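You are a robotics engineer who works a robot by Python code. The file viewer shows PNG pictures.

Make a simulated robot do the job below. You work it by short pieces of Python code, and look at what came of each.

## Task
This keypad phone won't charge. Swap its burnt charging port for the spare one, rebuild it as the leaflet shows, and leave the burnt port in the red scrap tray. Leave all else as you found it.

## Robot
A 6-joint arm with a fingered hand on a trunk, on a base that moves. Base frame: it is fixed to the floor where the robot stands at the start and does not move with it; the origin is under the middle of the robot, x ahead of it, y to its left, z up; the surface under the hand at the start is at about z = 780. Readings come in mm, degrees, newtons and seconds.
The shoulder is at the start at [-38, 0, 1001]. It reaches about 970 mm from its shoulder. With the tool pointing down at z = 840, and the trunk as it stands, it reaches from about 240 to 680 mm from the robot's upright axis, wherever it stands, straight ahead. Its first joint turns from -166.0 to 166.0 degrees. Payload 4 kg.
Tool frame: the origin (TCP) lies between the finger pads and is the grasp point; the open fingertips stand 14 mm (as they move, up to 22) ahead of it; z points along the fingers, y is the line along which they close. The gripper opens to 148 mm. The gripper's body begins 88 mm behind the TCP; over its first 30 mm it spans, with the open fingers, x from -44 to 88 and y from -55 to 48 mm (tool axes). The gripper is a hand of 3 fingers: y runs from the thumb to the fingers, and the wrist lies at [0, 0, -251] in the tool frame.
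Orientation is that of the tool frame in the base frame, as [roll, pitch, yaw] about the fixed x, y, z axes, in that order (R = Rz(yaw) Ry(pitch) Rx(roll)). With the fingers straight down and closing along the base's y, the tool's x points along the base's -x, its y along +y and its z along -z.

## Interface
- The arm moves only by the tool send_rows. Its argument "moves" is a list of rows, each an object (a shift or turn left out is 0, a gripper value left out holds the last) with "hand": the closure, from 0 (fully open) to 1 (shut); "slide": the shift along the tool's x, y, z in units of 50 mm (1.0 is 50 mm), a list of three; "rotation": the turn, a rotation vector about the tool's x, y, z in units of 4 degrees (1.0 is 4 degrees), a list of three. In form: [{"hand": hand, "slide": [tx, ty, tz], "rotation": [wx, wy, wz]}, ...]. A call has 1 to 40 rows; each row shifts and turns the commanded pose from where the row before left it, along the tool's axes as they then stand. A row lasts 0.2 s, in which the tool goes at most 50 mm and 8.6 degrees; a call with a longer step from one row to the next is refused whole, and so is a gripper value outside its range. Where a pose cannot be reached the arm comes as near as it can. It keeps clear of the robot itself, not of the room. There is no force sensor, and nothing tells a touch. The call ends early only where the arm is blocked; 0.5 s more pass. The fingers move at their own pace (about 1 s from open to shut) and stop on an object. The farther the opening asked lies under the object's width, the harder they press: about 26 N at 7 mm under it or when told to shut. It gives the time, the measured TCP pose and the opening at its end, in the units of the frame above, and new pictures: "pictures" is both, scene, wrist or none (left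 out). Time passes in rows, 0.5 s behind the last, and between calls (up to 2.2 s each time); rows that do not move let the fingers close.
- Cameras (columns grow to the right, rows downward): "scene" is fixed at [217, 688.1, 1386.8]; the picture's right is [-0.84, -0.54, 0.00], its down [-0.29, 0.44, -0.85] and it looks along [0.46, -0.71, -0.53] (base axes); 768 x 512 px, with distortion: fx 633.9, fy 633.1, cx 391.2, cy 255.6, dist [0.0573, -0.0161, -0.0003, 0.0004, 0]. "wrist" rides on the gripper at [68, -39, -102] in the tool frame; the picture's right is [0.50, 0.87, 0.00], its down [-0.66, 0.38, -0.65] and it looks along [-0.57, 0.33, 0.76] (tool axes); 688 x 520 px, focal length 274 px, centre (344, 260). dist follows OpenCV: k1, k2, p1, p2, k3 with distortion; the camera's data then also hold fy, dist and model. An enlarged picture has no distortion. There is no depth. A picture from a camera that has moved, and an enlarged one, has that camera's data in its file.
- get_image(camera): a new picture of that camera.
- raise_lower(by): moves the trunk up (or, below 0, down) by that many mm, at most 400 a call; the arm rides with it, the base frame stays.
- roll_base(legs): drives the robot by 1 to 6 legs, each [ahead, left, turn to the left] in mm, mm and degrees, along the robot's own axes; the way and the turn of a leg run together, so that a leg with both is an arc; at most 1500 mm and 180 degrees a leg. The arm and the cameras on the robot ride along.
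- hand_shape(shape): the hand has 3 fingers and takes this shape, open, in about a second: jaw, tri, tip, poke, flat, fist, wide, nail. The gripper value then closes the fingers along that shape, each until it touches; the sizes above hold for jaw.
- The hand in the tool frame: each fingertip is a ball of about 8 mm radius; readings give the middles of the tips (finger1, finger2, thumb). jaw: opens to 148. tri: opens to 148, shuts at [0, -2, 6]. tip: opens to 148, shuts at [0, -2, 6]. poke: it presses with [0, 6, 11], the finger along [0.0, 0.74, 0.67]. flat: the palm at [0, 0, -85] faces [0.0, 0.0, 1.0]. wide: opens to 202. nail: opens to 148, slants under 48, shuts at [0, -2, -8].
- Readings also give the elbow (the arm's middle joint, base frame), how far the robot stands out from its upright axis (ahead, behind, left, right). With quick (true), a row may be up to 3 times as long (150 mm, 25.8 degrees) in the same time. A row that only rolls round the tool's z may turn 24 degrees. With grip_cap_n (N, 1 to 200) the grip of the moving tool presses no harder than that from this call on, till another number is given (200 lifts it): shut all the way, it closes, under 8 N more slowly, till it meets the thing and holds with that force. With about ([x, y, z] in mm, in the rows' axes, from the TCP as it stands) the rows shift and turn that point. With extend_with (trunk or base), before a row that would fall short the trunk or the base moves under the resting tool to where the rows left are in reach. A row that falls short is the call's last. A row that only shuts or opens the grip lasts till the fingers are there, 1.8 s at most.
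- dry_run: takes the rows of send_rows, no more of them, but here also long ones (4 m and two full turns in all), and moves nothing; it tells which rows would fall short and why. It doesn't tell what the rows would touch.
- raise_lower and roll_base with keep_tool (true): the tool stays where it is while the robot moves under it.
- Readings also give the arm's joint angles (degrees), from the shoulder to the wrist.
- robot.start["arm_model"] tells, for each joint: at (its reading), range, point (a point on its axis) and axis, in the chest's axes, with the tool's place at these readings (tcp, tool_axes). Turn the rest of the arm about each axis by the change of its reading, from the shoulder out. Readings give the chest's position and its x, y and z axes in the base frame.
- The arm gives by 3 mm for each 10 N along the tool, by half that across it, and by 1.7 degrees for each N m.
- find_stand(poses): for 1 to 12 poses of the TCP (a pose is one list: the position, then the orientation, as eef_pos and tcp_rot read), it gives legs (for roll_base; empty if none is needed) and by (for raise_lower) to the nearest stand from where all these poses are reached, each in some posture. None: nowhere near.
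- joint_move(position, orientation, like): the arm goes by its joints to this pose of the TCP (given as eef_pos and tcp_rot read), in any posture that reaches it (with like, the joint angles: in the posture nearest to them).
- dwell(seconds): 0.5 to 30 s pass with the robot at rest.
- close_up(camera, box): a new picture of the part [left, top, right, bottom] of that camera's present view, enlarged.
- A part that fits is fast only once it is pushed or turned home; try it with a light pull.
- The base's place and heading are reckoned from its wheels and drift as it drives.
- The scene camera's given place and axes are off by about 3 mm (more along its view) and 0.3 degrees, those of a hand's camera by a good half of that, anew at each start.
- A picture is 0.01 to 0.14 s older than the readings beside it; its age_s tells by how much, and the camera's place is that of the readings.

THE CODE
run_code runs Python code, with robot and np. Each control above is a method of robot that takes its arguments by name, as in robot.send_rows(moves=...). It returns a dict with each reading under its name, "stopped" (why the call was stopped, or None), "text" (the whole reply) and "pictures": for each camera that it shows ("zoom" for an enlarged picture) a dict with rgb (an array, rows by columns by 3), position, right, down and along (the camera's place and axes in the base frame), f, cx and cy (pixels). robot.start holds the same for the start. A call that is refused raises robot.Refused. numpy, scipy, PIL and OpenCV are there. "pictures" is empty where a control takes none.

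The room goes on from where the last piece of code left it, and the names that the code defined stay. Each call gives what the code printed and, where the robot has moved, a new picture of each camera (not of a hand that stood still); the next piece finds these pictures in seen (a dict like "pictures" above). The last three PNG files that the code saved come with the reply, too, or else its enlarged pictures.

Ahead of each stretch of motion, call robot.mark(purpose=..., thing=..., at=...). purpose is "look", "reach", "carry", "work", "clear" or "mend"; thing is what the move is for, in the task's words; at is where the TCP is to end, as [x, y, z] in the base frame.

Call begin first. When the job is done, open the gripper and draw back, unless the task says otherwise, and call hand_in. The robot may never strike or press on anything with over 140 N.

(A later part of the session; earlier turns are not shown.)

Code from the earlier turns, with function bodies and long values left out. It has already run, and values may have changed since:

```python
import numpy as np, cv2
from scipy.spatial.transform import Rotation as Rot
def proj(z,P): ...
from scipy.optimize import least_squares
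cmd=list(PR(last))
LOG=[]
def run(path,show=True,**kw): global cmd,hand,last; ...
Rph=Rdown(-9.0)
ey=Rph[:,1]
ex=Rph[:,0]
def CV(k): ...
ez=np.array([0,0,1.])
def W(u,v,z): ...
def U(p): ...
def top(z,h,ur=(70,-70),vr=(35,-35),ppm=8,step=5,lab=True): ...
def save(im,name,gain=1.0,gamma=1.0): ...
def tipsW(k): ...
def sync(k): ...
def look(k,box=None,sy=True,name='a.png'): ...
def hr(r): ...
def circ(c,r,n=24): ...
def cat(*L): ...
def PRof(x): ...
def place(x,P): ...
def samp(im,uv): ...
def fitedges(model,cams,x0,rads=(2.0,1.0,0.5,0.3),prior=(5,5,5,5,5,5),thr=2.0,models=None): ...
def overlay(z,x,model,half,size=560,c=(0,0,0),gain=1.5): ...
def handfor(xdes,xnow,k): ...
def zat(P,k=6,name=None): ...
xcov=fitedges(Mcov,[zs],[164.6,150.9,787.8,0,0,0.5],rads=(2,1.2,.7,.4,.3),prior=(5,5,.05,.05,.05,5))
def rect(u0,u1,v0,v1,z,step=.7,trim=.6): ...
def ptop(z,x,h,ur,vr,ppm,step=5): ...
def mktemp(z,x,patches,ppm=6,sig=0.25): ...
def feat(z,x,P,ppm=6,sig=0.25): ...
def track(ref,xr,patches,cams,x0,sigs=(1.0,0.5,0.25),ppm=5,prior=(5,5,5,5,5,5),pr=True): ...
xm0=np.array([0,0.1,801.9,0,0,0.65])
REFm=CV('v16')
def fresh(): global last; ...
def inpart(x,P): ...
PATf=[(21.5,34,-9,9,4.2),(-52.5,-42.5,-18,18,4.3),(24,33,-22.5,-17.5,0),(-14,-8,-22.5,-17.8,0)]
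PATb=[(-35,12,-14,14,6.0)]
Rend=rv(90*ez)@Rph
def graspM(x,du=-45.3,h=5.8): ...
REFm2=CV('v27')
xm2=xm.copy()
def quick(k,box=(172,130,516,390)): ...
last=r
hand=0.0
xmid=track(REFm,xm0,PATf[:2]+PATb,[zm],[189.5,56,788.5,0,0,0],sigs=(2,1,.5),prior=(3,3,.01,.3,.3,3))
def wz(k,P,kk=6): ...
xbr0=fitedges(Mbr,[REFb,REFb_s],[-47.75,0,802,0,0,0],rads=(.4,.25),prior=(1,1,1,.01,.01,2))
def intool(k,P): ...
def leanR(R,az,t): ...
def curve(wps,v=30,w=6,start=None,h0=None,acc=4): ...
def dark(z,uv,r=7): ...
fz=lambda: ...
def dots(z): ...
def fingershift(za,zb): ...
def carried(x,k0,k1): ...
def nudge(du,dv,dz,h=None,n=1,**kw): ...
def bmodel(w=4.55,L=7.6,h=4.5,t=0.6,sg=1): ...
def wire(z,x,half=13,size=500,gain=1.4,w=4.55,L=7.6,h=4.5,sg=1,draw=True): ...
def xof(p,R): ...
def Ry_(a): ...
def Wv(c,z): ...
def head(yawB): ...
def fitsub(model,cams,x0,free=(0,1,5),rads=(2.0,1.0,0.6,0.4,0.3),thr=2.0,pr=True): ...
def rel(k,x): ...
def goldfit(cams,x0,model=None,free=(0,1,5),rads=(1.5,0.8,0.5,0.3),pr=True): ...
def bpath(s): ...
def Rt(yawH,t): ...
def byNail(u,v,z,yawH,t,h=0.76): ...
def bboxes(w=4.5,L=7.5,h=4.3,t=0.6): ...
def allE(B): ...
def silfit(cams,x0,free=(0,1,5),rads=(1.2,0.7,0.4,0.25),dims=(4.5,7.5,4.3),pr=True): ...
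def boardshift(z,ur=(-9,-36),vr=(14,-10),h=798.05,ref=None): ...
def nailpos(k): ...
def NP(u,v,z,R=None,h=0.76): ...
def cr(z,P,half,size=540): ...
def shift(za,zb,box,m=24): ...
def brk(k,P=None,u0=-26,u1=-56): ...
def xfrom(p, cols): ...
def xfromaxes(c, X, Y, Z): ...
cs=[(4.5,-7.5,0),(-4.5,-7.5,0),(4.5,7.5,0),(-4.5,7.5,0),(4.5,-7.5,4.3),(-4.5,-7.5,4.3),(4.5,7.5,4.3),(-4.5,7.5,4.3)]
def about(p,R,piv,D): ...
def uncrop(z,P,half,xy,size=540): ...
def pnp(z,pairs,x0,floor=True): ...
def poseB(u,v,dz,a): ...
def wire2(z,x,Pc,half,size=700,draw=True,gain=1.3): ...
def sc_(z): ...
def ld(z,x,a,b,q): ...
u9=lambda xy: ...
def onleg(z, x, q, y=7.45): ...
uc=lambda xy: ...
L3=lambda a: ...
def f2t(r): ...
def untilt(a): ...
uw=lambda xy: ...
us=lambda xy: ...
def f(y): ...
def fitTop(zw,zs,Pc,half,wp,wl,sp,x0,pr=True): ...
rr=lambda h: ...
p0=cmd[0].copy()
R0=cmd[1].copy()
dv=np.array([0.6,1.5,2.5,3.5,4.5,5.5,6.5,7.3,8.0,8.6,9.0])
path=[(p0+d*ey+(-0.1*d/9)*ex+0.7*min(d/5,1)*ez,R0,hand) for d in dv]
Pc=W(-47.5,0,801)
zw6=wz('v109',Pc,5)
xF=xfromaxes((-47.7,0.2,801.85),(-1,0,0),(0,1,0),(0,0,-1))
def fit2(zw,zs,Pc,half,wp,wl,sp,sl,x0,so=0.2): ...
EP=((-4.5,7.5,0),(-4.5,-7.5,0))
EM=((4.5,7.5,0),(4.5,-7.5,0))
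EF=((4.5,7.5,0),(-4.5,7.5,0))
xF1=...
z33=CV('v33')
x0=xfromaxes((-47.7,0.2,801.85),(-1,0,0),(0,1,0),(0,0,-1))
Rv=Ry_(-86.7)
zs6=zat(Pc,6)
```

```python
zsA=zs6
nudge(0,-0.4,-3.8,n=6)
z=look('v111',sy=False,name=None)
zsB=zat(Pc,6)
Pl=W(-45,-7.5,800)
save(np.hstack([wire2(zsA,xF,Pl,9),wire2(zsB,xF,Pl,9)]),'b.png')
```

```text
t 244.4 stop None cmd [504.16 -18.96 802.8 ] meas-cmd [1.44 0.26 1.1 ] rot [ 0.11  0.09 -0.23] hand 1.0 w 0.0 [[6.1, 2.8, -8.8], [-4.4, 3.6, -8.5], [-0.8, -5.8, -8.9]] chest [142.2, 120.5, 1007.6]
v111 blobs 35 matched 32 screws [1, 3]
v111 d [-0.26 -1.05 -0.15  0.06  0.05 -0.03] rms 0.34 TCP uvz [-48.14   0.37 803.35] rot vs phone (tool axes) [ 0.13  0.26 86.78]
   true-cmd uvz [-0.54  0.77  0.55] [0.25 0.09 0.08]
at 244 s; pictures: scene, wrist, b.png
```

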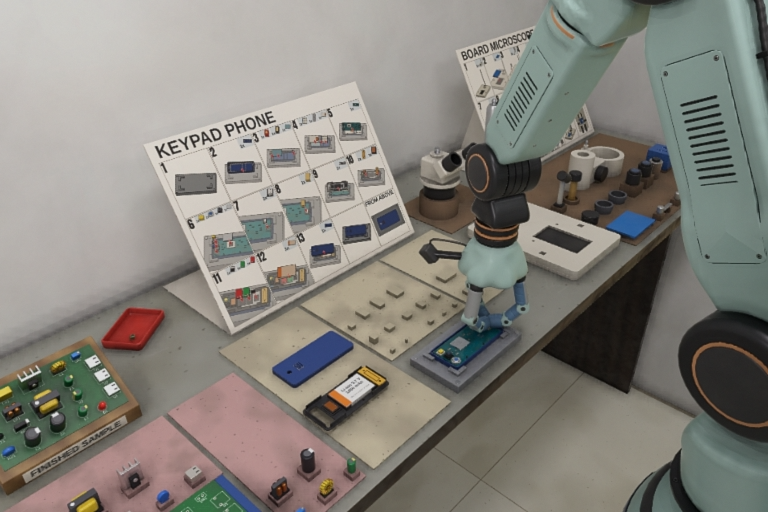

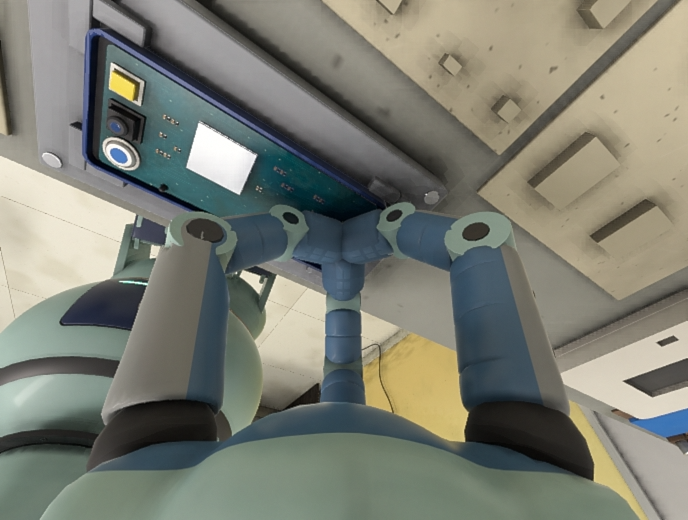

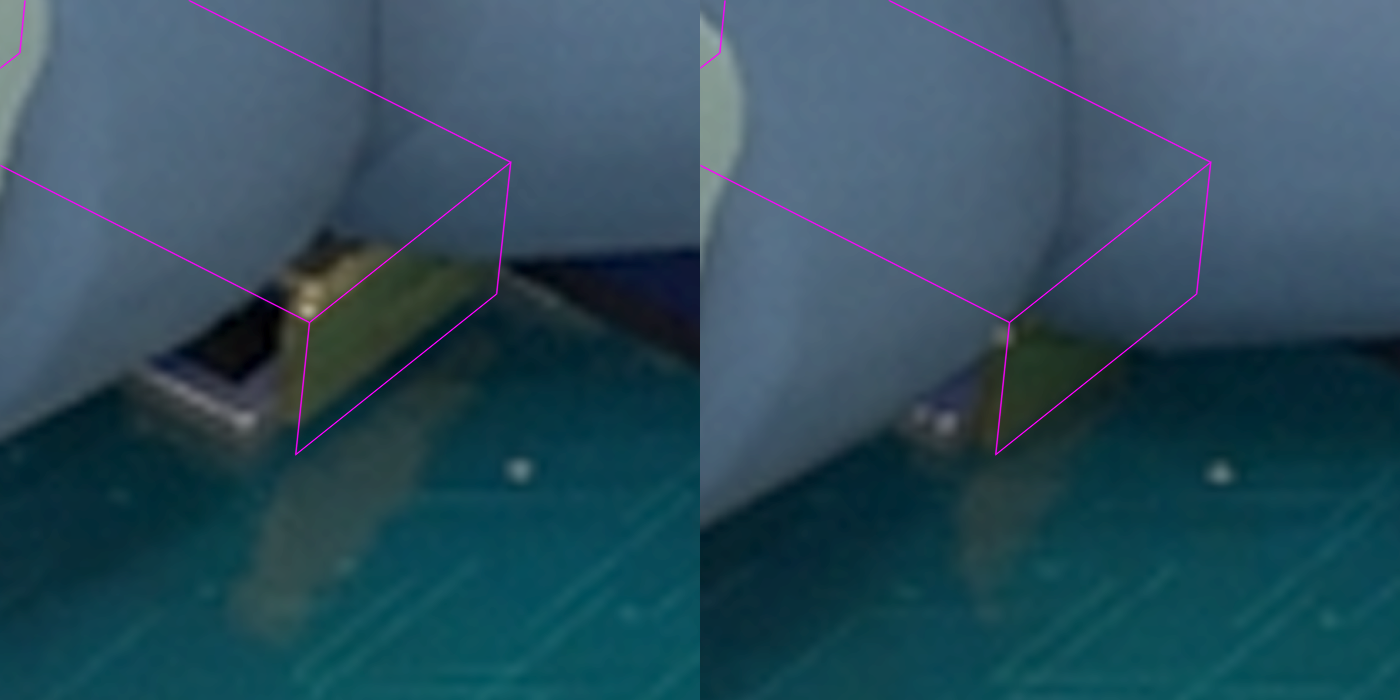

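```python
nudge(0,0,-2.4,n=4)
z=look('v112',sy=False,name=None)
zsC=zat(Pc,6)
robot.mark(purpose='clear',thing='bracket',at=list(W(-47.6,0,810)))
p0=cmd[0].copy()
run([(p0+1.5*ez,Rv,1.0),(p0+4*ez,Rv,1.0),(p0+6.5*ez,Rv,1.0),(p0+8.5*ez,Rv,0.93),(p0+9.5*ez,Rv,0.82)])
z=look('v113',sy=False,name=None)
zsD=zat(Pc,6);zwD=wz('v113',Pc,5)
save(np.hstack([wire2(zsC,xF,Pl,9),wire2(zsD,xF,Pl,9)]),'b.png')
save(np.hstack([wire2(zwD,xF,Pc,15),wire2(zsD,xF,Pc,15)]),'c.png')
```

```text
t 245.3 stop None cmd [504.16 -18.96 800.4 ] meas-cmd [1.34 0.36 3.1 ] rot [ 0.   -0.   -0.23] hand 1.0 w 0.0 [[6.1, 2.8, -8.8], [-4.4, 3.6, -8.5], [-0.8, -5.8, -8.9]] chest [141.9, 120.5, 1007.7]
v112 blobs 36 matched 32 screws [1, 3]
v112 d [-0.26 -1.07 -0.12  0.05  0.05 -0.03] rms 0.36 TCP uvz [-48.09   0.28 802.93] rot vs phone (tool axes) [ 0.02  0.27 86.79]
   true-cmd uvz [-0.49  0.68  2.53] [0.18 0.16 0.09]
t 247.0 stop None cmd [504.16 -18.96 809.9 ] meas-cmd [ 0.64 -0.24  0.9 ] rot [ 0.   -0.   -0.23] hand 0.82 w 23.1 [[17.8, 10.8, -8.0], [-18.1, 10.1, -7.8], [0.7, -20.9, -8.0]] chest [142.2, 120.5, 1007.6]
v113 blobs 37 matched 30 screws [1]
v113 d [-0.29 -1.39  0.76  0.03  0.04  0.1 ] rms 0.36 TCP uvz [-47.97  -0.04 810.  ] rot vs phone (tool axes) [ 0.    0.27 86.8 ]
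   true-cmd uvz [-0.37  0.36  0.1 ] [0.17 0.17 0.1 ]
at 247 s; pictures: scene, wrist, b.png, c.png
```

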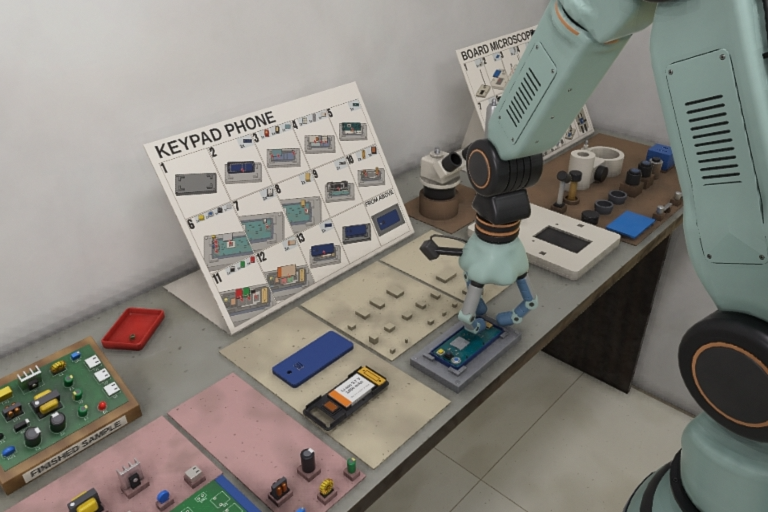

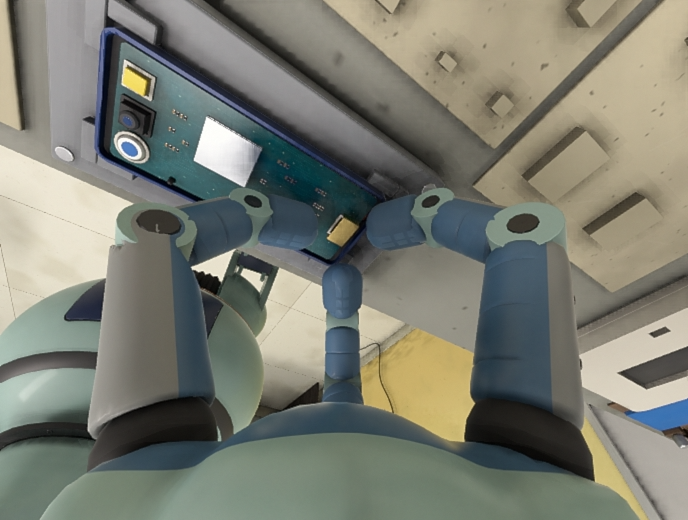

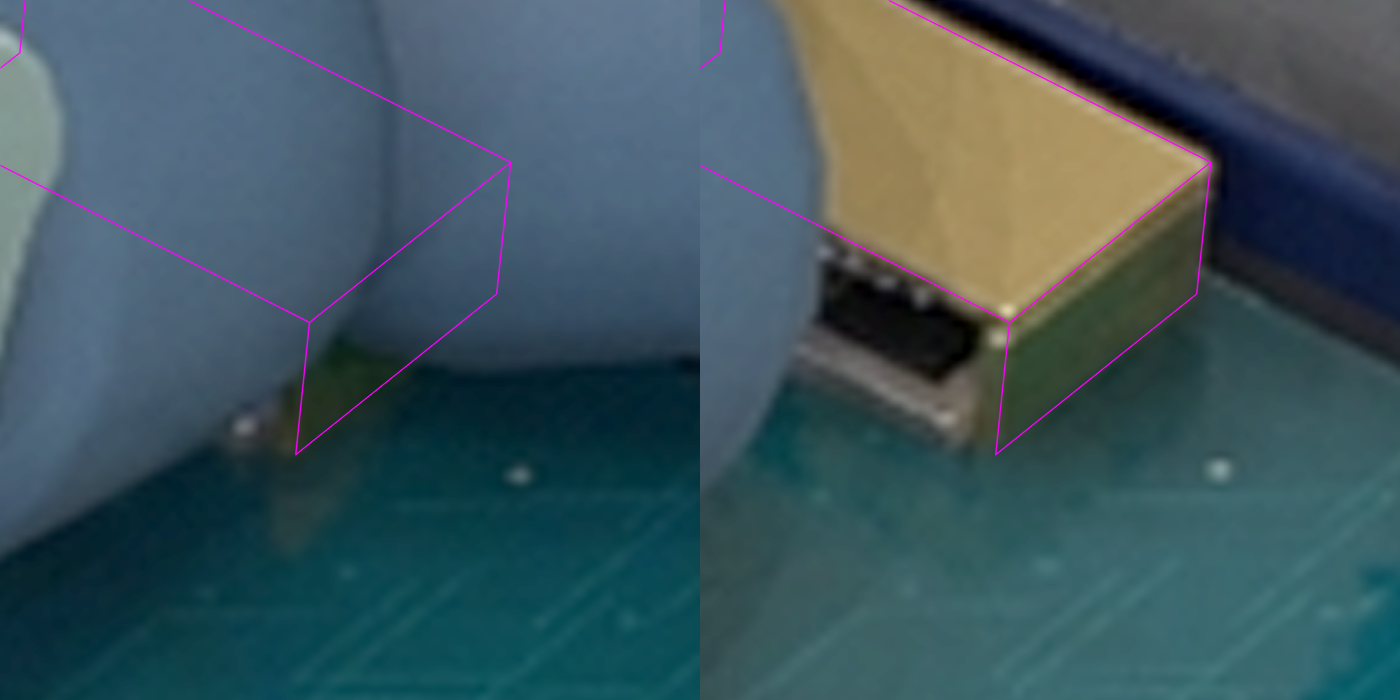

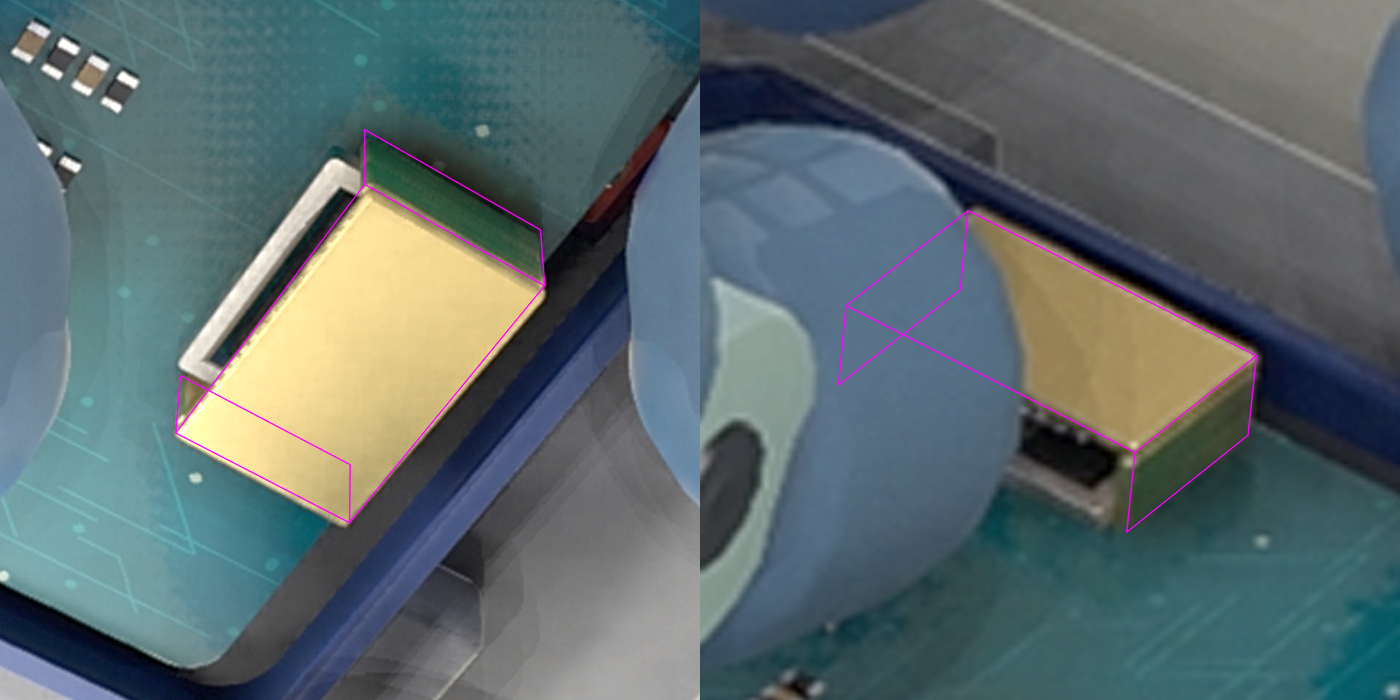

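```python
print('xmid',xmid,'xm0',xm0,'xm2',xm2,'xcov',xcov)
print(PATf,PATb)
Pm=W(*xmid[:3]);zm=zat(Pm,4)
save(cr(zm,Pm,70,1000),'b.png',1.2,0.9)
save(top(CV('v31'),788.5,(260,120),(100,10),8),'c.png',1.3,0.8)
```

```text
xmid [189.63  55.8  788.5    0.15  -0.02   0.08] xm0 [  0.     0.1  801.9    0.     0.     0.65] xm2 [ -1.85  -2.1  802.6    0.    -1.     0.05] xcov [164.31 149.47 787.81  -0.07  -0.16   0.25]
[(21.5, 34, -9, 9, 4.2), (-52.5, -42.5, -18, 18, 4.3), (24, 33, -22.5, -17.5, 0), (-14, -8, -22.5, -17.8, 0)] [(-35, 12, -14, 14, 6.0)]
at 247 s; pictures: b.png, c.png
```

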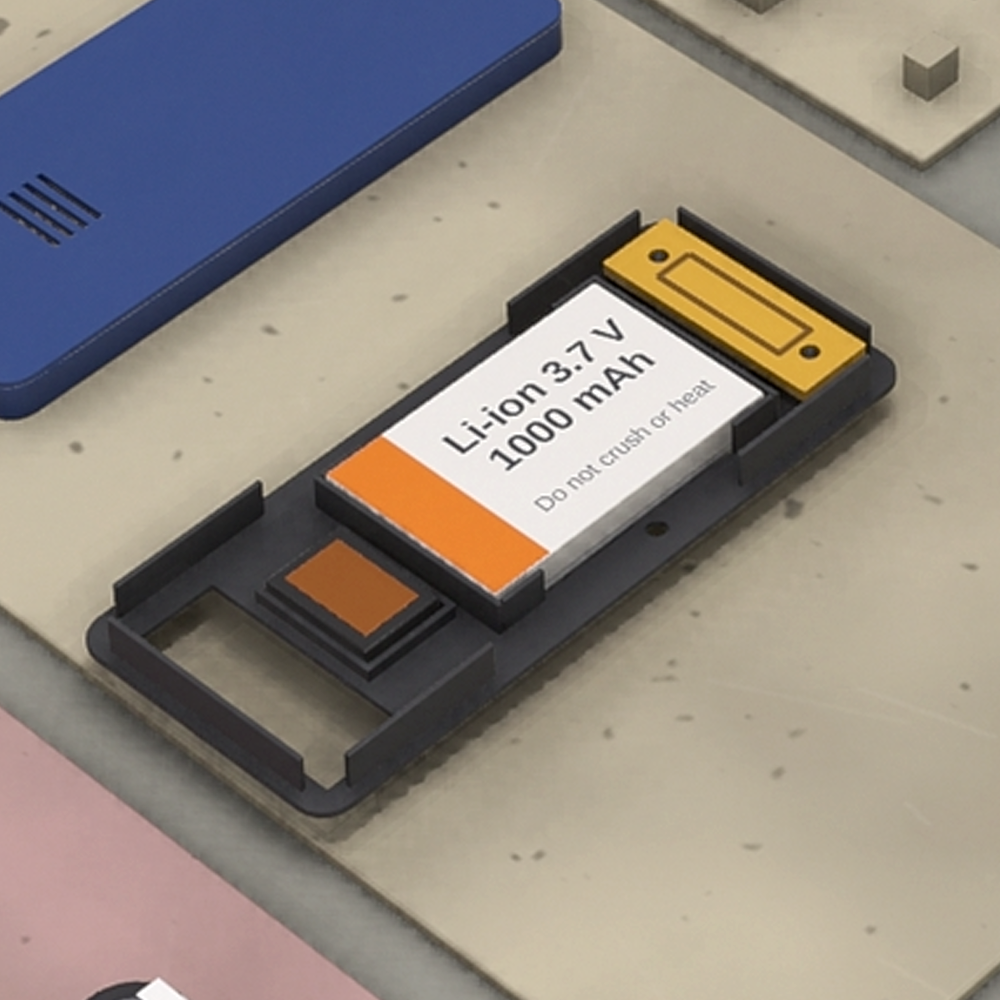

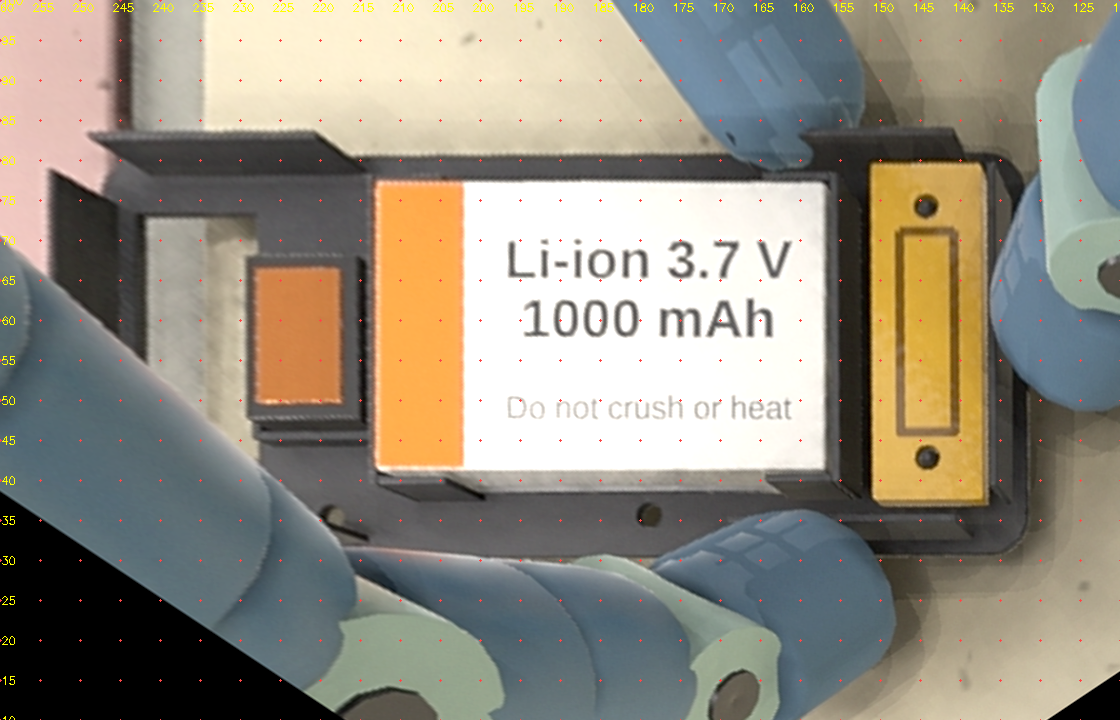

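```python
for i,(p,R,h,r) in enumerate(LOG):
    yaw=np.degrees(Rot.from_matrix(R@Rph.T).as_rotvec())[2]
    if r.get('shape')=='jaw' and yaw>80: print(i,r['clock'],U(p).round(1),round(yaw,1),round(h,3),r['grip_width'],r['fingertips'])
for k in ('v27','v28','v29','v30','v31'):
    zz=CV(k);print(k,U(zz['tp']).round(2),np.degrees(Rot.from_matrix(zz['tR']@Rend.T).as_rotvec()).round(2),[U(t).round(1) for t in tipsW(k)])
xm=track(REFm,xm0,PATf[:2]+PATb,[zm],xmid)
print(last['text'])
```

```text
28 81.2 [-47.   -1.9 817.9] 90.1 0.536 69.6 [[37.3, 21.2, 5.9], [-36.8, 22.5, 5.1], [0.3, -43.9, 6.6]]
29 84.4 [-47.2  -2.1 815. ] 90.0 1.0 35.9 [[30.7, 17.3, 6.2], [-31.1, 17.4, 5.4], [-0.3, -15.2, 5.6]]
30 86.5 [-46.9  -1.9 825. ] 90.0 1.0 34.4 [[30.7, 17.3, 6.2], [-30.0, 16.4, 6.0], [-0.3, -15.2, 5.6]]
31 90.1 [140.9  57.1 805.3] 93.5 1.0 34.1 [[30.7, 17.3, 6.2], [-30.0, 16.2, 5.7], [0.2, -14.7, 6.2]]
32 91.5 [141.9  56.9 800.7] 94.0 1.0 33.9 [[30.7, 17.3, 6.2], [-30.0, 16.2, 5.7], [0.2, -14.7, 6.2]]
33 94.6 [115.  48. 838.] 90.0 0.296 102.8 [[52.0, 30.4, 5.9], [-50.9, 29.7, 5.5], [0.3, -59.7, 6.3]]
v27 [-45.83  -2.34 818.84] [-0.91  0.52  0.05] [array([-24.8, -39.7, 812.8]), array([-23.4,  34.4, 813.1]), array([-89.8,  -2.6, 813. ])]
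v28 [-46.88  -1.93 815.05] [-0.9   0.43 -0.  ] [array([-29.7, -32.7, 808.7]), array([-29.6,  29.1, 809.2]), array([-62.2,  -1.7, 809.7])]
v29 [-47.18  -2.3  824.67] [-1.13  0.14  0.03] [array([-30. , -33. , 818.1]), array([-30.9,  27.7, 818.4]), array([-62.5,  -2. , 819.4])]
v30 [141.8   57.02 806.11] [ 1.81 -1.03  3.49] [array([157.4,  25.4, 800.1]), array([160. ,  86. , 801.4]), array([127.3,  57.8, 799.4])]
v31 [141.89  57.21 800.82] [ 0.63 -0.02  3.9 ] [array([157.1,  25.4, 794.8]), array([160.2,  86. , 795.3]), array([127.3,  58. , 794.5])]
track [188.9   56.68 787.47   0.01  -0.15   0.06] med 0.063 rms 0.49
clock: 247.0
eef_pos: [504.8, -19.2, 810.8]
tcp_rot: [-180.0, 0.0, -6.5]
grip_width: 23.1
shape: nail
fingertips: [[17.8, 10.8, -8.0], [-18.1, 10.1, -7.8], [0.7, -20.9, -8.0]]
joint angles: [24.2, 8.5, 0.0, 131.5, 9.5, 29.9, 64.6]
elbow: [325.4, 84.6, 1342.7]
joints allow a turn about the tool's z of: [110.0, -230.0]
trunk travel left (down, up): [-150.0, 167.0]
robot x, y, heading: [208.8, 121.2, 0.4]
stands out: [393.0, 316.0, 334.0, 260.0]
chest position: [142.2, 120.5, 1007.6]
chest axes: [[0.9806, 0.0035, -0.196], [-0.0036, 1.0, 0.0], [0.196, 0.0007, 0.9806]]
at 247 s; pictures: none, as the robot has not moved
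```

```python
import linecache
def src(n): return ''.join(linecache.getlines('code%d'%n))
hits=[n for n in range(1,200) if 'graspM(' in src(n)]
print(hits)
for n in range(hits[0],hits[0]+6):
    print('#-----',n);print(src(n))
```

```text
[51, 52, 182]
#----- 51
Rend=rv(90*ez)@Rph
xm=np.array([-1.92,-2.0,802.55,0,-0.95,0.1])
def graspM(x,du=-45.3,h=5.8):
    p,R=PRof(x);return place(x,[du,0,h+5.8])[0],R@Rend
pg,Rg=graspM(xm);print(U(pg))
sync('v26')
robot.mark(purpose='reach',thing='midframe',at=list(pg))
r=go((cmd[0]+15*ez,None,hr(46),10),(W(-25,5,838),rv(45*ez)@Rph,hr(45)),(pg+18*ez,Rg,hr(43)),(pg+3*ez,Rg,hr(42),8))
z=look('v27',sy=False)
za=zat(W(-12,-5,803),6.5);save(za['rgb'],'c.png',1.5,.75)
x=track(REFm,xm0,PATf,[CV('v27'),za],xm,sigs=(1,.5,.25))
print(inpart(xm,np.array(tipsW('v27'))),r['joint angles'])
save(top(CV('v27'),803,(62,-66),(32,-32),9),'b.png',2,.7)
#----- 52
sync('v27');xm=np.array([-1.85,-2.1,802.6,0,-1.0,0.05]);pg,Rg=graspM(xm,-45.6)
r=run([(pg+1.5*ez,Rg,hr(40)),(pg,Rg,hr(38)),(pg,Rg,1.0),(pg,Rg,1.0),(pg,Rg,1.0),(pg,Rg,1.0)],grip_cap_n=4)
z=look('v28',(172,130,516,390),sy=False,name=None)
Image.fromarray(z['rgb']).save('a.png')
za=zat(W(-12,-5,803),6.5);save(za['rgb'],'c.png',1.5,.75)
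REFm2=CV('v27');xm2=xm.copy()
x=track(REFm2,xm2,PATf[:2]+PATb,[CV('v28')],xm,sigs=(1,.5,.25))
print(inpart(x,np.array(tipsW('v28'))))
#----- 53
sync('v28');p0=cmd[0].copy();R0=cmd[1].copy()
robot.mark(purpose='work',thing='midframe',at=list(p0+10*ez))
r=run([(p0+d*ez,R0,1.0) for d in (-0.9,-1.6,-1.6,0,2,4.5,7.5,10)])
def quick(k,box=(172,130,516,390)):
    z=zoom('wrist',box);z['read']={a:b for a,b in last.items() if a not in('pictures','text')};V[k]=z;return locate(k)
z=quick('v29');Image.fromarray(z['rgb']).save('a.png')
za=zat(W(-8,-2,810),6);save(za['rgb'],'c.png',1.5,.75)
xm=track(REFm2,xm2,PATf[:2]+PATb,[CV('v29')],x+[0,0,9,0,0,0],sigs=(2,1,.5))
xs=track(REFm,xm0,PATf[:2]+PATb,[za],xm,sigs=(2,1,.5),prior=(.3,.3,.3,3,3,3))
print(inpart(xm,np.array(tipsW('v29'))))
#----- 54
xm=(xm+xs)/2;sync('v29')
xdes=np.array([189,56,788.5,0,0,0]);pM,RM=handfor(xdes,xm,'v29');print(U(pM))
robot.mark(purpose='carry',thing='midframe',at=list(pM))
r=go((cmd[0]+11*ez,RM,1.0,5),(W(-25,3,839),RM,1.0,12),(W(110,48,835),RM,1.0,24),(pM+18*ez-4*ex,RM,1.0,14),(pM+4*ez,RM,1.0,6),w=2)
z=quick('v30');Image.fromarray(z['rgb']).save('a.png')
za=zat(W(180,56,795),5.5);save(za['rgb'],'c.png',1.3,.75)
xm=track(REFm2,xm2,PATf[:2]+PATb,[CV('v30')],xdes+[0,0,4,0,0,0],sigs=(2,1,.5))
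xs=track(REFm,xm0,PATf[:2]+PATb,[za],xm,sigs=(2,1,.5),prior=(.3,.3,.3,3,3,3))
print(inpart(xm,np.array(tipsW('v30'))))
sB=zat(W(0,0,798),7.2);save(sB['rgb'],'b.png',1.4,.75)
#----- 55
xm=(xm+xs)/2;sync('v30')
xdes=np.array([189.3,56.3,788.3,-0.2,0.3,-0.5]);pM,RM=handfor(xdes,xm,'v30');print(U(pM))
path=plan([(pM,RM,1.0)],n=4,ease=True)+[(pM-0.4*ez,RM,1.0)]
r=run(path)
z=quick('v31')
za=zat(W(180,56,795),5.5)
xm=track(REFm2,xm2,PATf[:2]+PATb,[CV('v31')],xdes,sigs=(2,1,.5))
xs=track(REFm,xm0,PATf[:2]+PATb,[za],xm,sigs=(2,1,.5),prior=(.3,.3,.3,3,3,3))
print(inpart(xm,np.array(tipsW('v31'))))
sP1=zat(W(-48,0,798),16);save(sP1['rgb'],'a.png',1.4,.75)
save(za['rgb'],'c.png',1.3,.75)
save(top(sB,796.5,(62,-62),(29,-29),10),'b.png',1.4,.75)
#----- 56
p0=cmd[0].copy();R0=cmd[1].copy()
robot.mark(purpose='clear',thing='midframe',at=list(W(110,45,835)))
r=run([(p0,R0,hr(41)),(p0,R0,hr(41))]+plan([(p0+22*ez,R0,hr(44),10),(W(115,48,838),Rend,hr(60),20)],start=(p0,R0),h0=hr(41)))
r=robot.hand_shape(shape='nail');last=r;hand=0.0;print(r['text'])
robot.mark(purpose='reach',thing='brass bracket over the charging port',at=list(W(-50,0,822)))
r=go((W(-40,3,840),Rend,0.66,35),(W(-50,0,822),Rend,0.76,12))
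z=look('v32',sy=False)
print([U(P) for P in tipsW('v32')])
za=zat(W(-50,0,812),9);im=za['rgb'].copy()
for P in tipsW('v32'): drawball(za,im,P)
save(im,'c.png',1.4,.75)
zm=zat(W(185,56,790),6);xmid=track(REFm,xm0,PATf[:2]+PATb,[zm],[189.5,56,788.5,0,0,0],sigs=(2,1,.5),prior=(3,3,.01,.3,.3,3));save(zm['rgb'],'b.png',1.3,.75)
at 247 s; pictures: none, as the robot has not moved
```

```python
sync('v113')
pg,Rg=graspM(xmid,-45.8);Rg=Rend.copy();print(U(pg))
robot.mark(purpose='reach',thing='midframe',at=list(pg))
run(curve([(W(-42,2,826),Ry_(-75),0.7),(W(10,18,842),Ry_(-20),0.45),(W(85,42,842),Ry_(45),0.2),(pg+32*ez,Rg,0.0)],v=16,w=7.8,acc=3))
r=robot.hand_shape(shape='jaw');last=r;hand=0.0;print(r['stopped'],r['eef_pos'])
run(curve([(pg+17*ez,Rg,hr(47)),(pg+4*ez,Rg,hr(42))],v=6,acc=2),grip_cap_n=8)
z=look('v114',sy=False,name=None)
za=zat(W(170,56,795),6)
x=track(REFm2,xm2,PATf[:2]+PATb,[CV('v114')],xmid,sigs=(2,1,.5))
print(inpart(x,np.array(tipsW('v114'))), inpart(x,z['tp']))
save(top(CV('v114'),788.5,(255,110),(100,10),8),'b.png',1.3,0.8)
save(za['rgb'],'c.png',1.3,.8)
```

```text
[143.84  55.89 800.12]
t 252.5 stop None cmd [591.47 160.46 832.12] meas-cmd [ 1.03 -0.26  0.88] rot [-0.2   0.03  0.07] hand 0.0 w 147.8 [[71.5, 41.2, 6.8], [-70.5, 41.5, 6.1], [-0.1, -82.8, 6.0]] chest [142.4, 120.6, 1007.6]
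None [592.1, 159.9, 833.0]
t 255.2 stop None cmd [591.47 160.46 804.12] meas-cmd [0.13 1.24 0.38] rot [-0.1   0.02 -0.03] hand 0.536 w 74.3 [[37.4, 20.9, 6.2], [-37.3, 20.7, 5.6], [0.2, -48.2, 6.3]] chest [142.2, 120.5, 1007.6]
v114 blobs 55 matched 51 screws [2]
v114 d [ 0.73  0.78 -1.14  0.06 -0.03  0.05] rms 0.26 TCP uvz [145.7   56.36 804.05] rot vs phone (tool axes) [ -0.01  -0.12 -89.91]
   true-cmd uvz [ 1.86  0.47 -0.07] [ 0.07 -0.08  0.09]
track [189.94  55.7  788.13   0.35   0.32   0.37] med 0.045 rms 0.18
[[-22.99 -36.91   9.55]
 [-23.79  37.78  10.72]
 [-92.39  -0.27  10.2 ]] [[-44.15   0.27  16.18]]
at 255 s; pictures: scene, wrist, b.png, c.png
```

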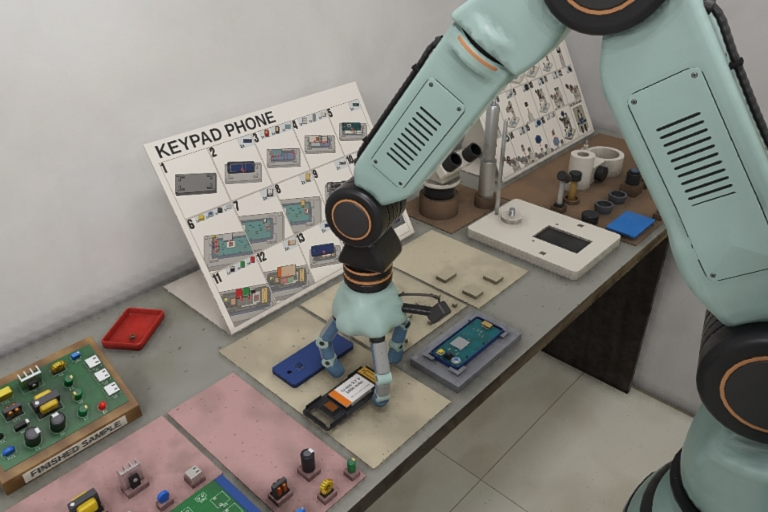

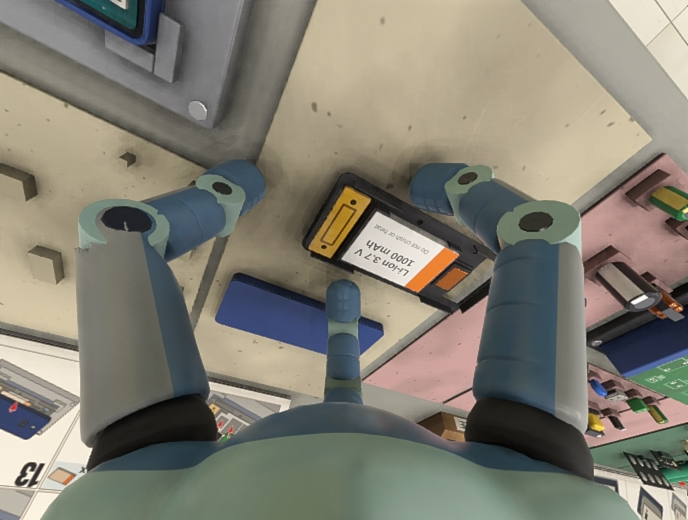

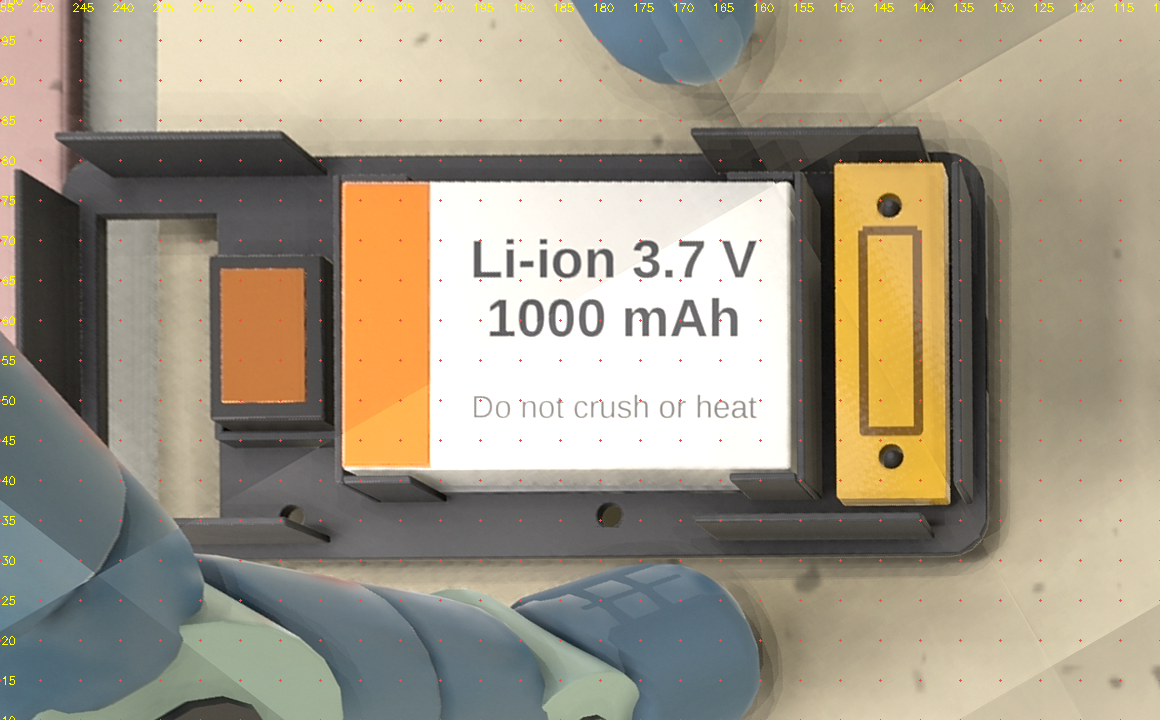

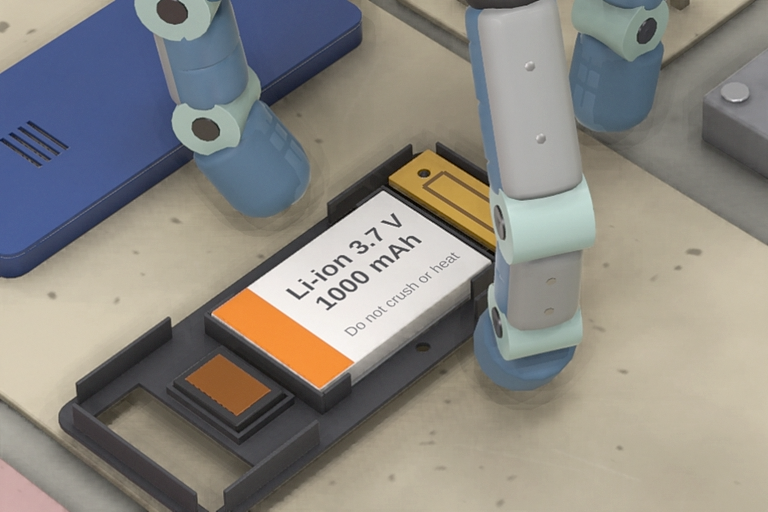

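```python
REF114=CV('v114');x114=xmid.copy()
sync('v114')
pg,_=graspM(xmid,-45.9)
run([(pg+2.2*ez,Rg,hr(40)),(pg+0.6*ez,Rg,hr(38)),(pg,Rg,hr(38)),(pg,Rg,1.0),(pg,Rg,1.0),(pg,Rg,1.0),(pg,Rg,1.0)],grip_cap_n=4)
z=look('v115',sy=False,name=None)
za=zat(W(170,56,795),6)
x=track(REF114,x114,PATf[:2]+PATb,[CV('v115')],xmid,sigs=(2,1,.5))
print(inpart(x,np.array(tipsW('v115'))), inpart(x,z['tp']))
save(top(CV('v115'),788.5,(255,110),(100,10),8),'b.png',1.3,0.8)
save(za['rgb'],'c.png',1.3,.8)
```

```text
t 261.5 stop None cmd [591.46 160.36 800.12] meas-cmd [-0.16 -2.26  1.18] rot [-0.1   0.02 -0.03] hand 1.0 w 53.9 [[30.3, 16.5, 5.0], [-28.8, 15.4, 5.3], [0.2, -31.9, 4.8]] chest [142.1, 120.5, 1007.6]
v115 blobs 65 matched 62 screws [2]
v115 d [-0.26 -0.32  0.52  0.03 -0.02 -0.02] rms 0.31 TCP uvz [143.56  56.27 800.49] rot vs phone (tool axes) [ -0.06  -0.1  -89.9 ]
   true-cmd uvz [-0.18  0.38  0.38] [ 0.02 -0.1   0.1 ]
track [188.27  55.65 788.58   0.11  -0.07   0.15] med 0.03 rms 0.1
[[-28.1  -29.73   6.77]
 [-29.46  29.37   6.68]
 [-76.63   0.16   7.04]] [[-44.73   0.48  11.87]]
at 269 s; pictures: scene, wrist, b.png, c.png
```

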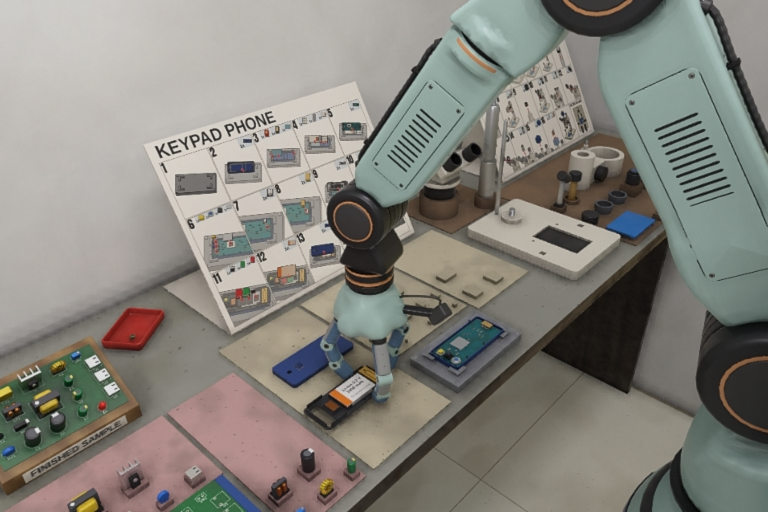

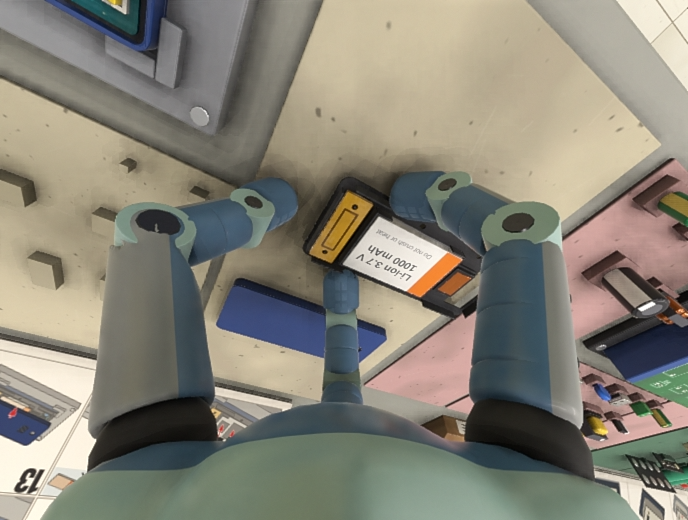

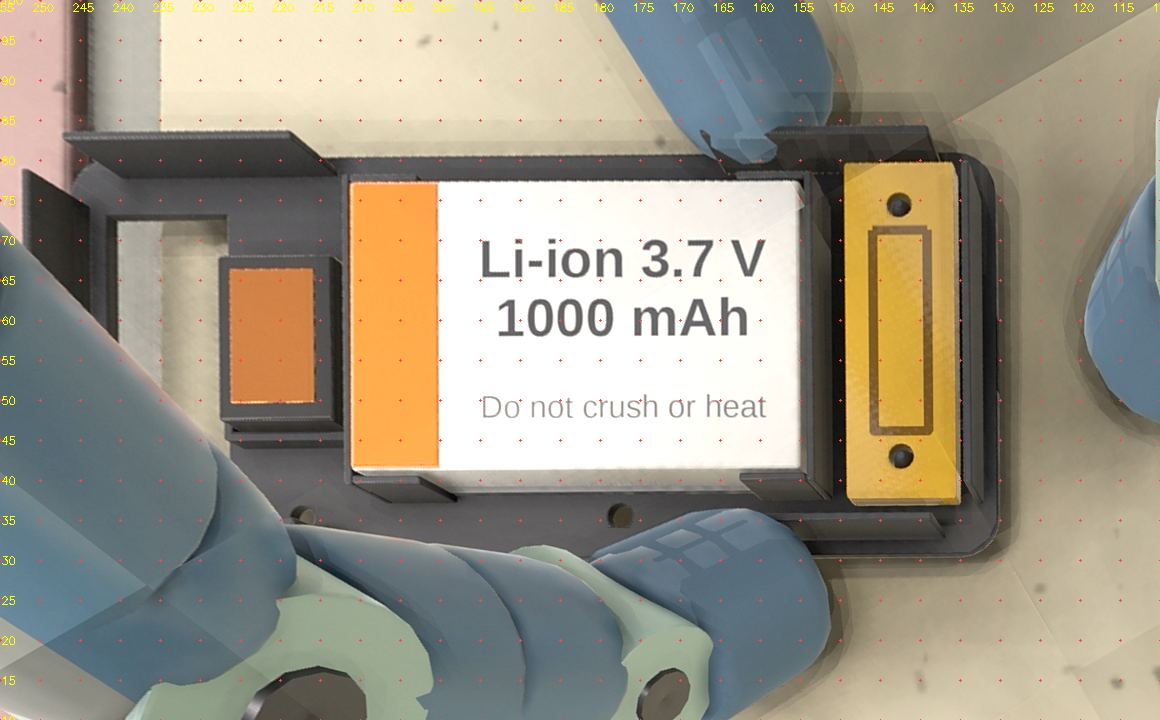

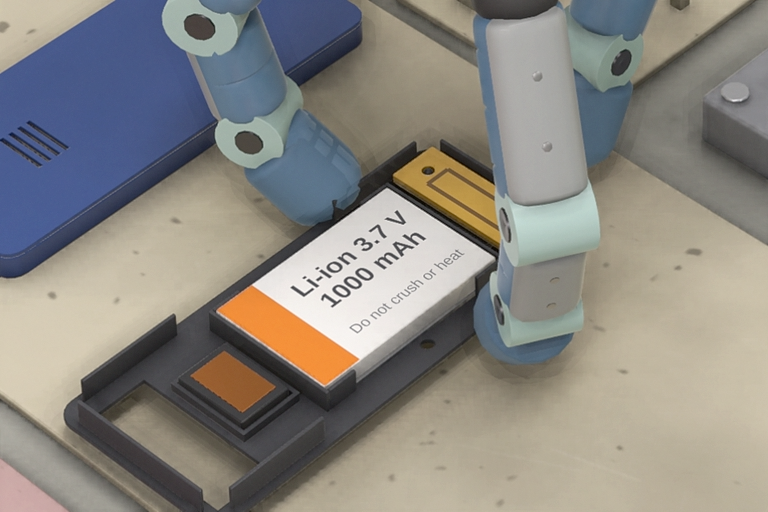

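```python
Pt_=W(112,56,786)
zt=zat(Pt_,6)
a=top(CV('v114'),781,(150,60),(100,10),8);b=top(CV('v115'),781,(150,60),(100,10),8);c=top(CV('v0'),781,(150,60),(100,10),8)
save(np.hstack([a,b]),'b.png',1.2,0.9)
save(np.hstack([c,cr(zt,Pt_,35,720)]),'c.png',1.2,0.9)
print([U(t) for t in tipsW('v115')]);print(last['text'])
```

```text
[array([160.11,  26.  , 795.43]), array([158.9 ,  85.1 , 795.24]), array([111.65,  56.02, 795.71])]
clock: 261.5
eef_pos: [591.3, 158.1, 801.3]
tcp_rot: [-179.9, 0.0, 170.4]
grip_width: 53.9
shape: jaw
fingertips: [[30.3, 16.5, 5.0], [-28.8, 15.4, 5.3], [0.2, -31.9, 4.8]]
joint angles: [-5.3, 15.0, 0.0, 120.5, -1.9, 33.2, -73.3]
elbow: [371.4, 131.7, 1317.4]
joints allow a turn about the tool's z of: [240.0, -100.0]
trunk travel left (down, up): [-150.0, 167.0]
robot x, y, heading: [208.8, 121.2, 0.4]
stands out: [453.0, 316.0, 334.0, 260.0]
chest position: [142.1, 120.5, 1007.6]
chest axes: [[0.9806, 0.0035, -0.196], [-0.0036, 1.0, -0.0001], [0.196, 0.0008, 0.9806]]
at 271 s; pictures: b.png, c.png
```

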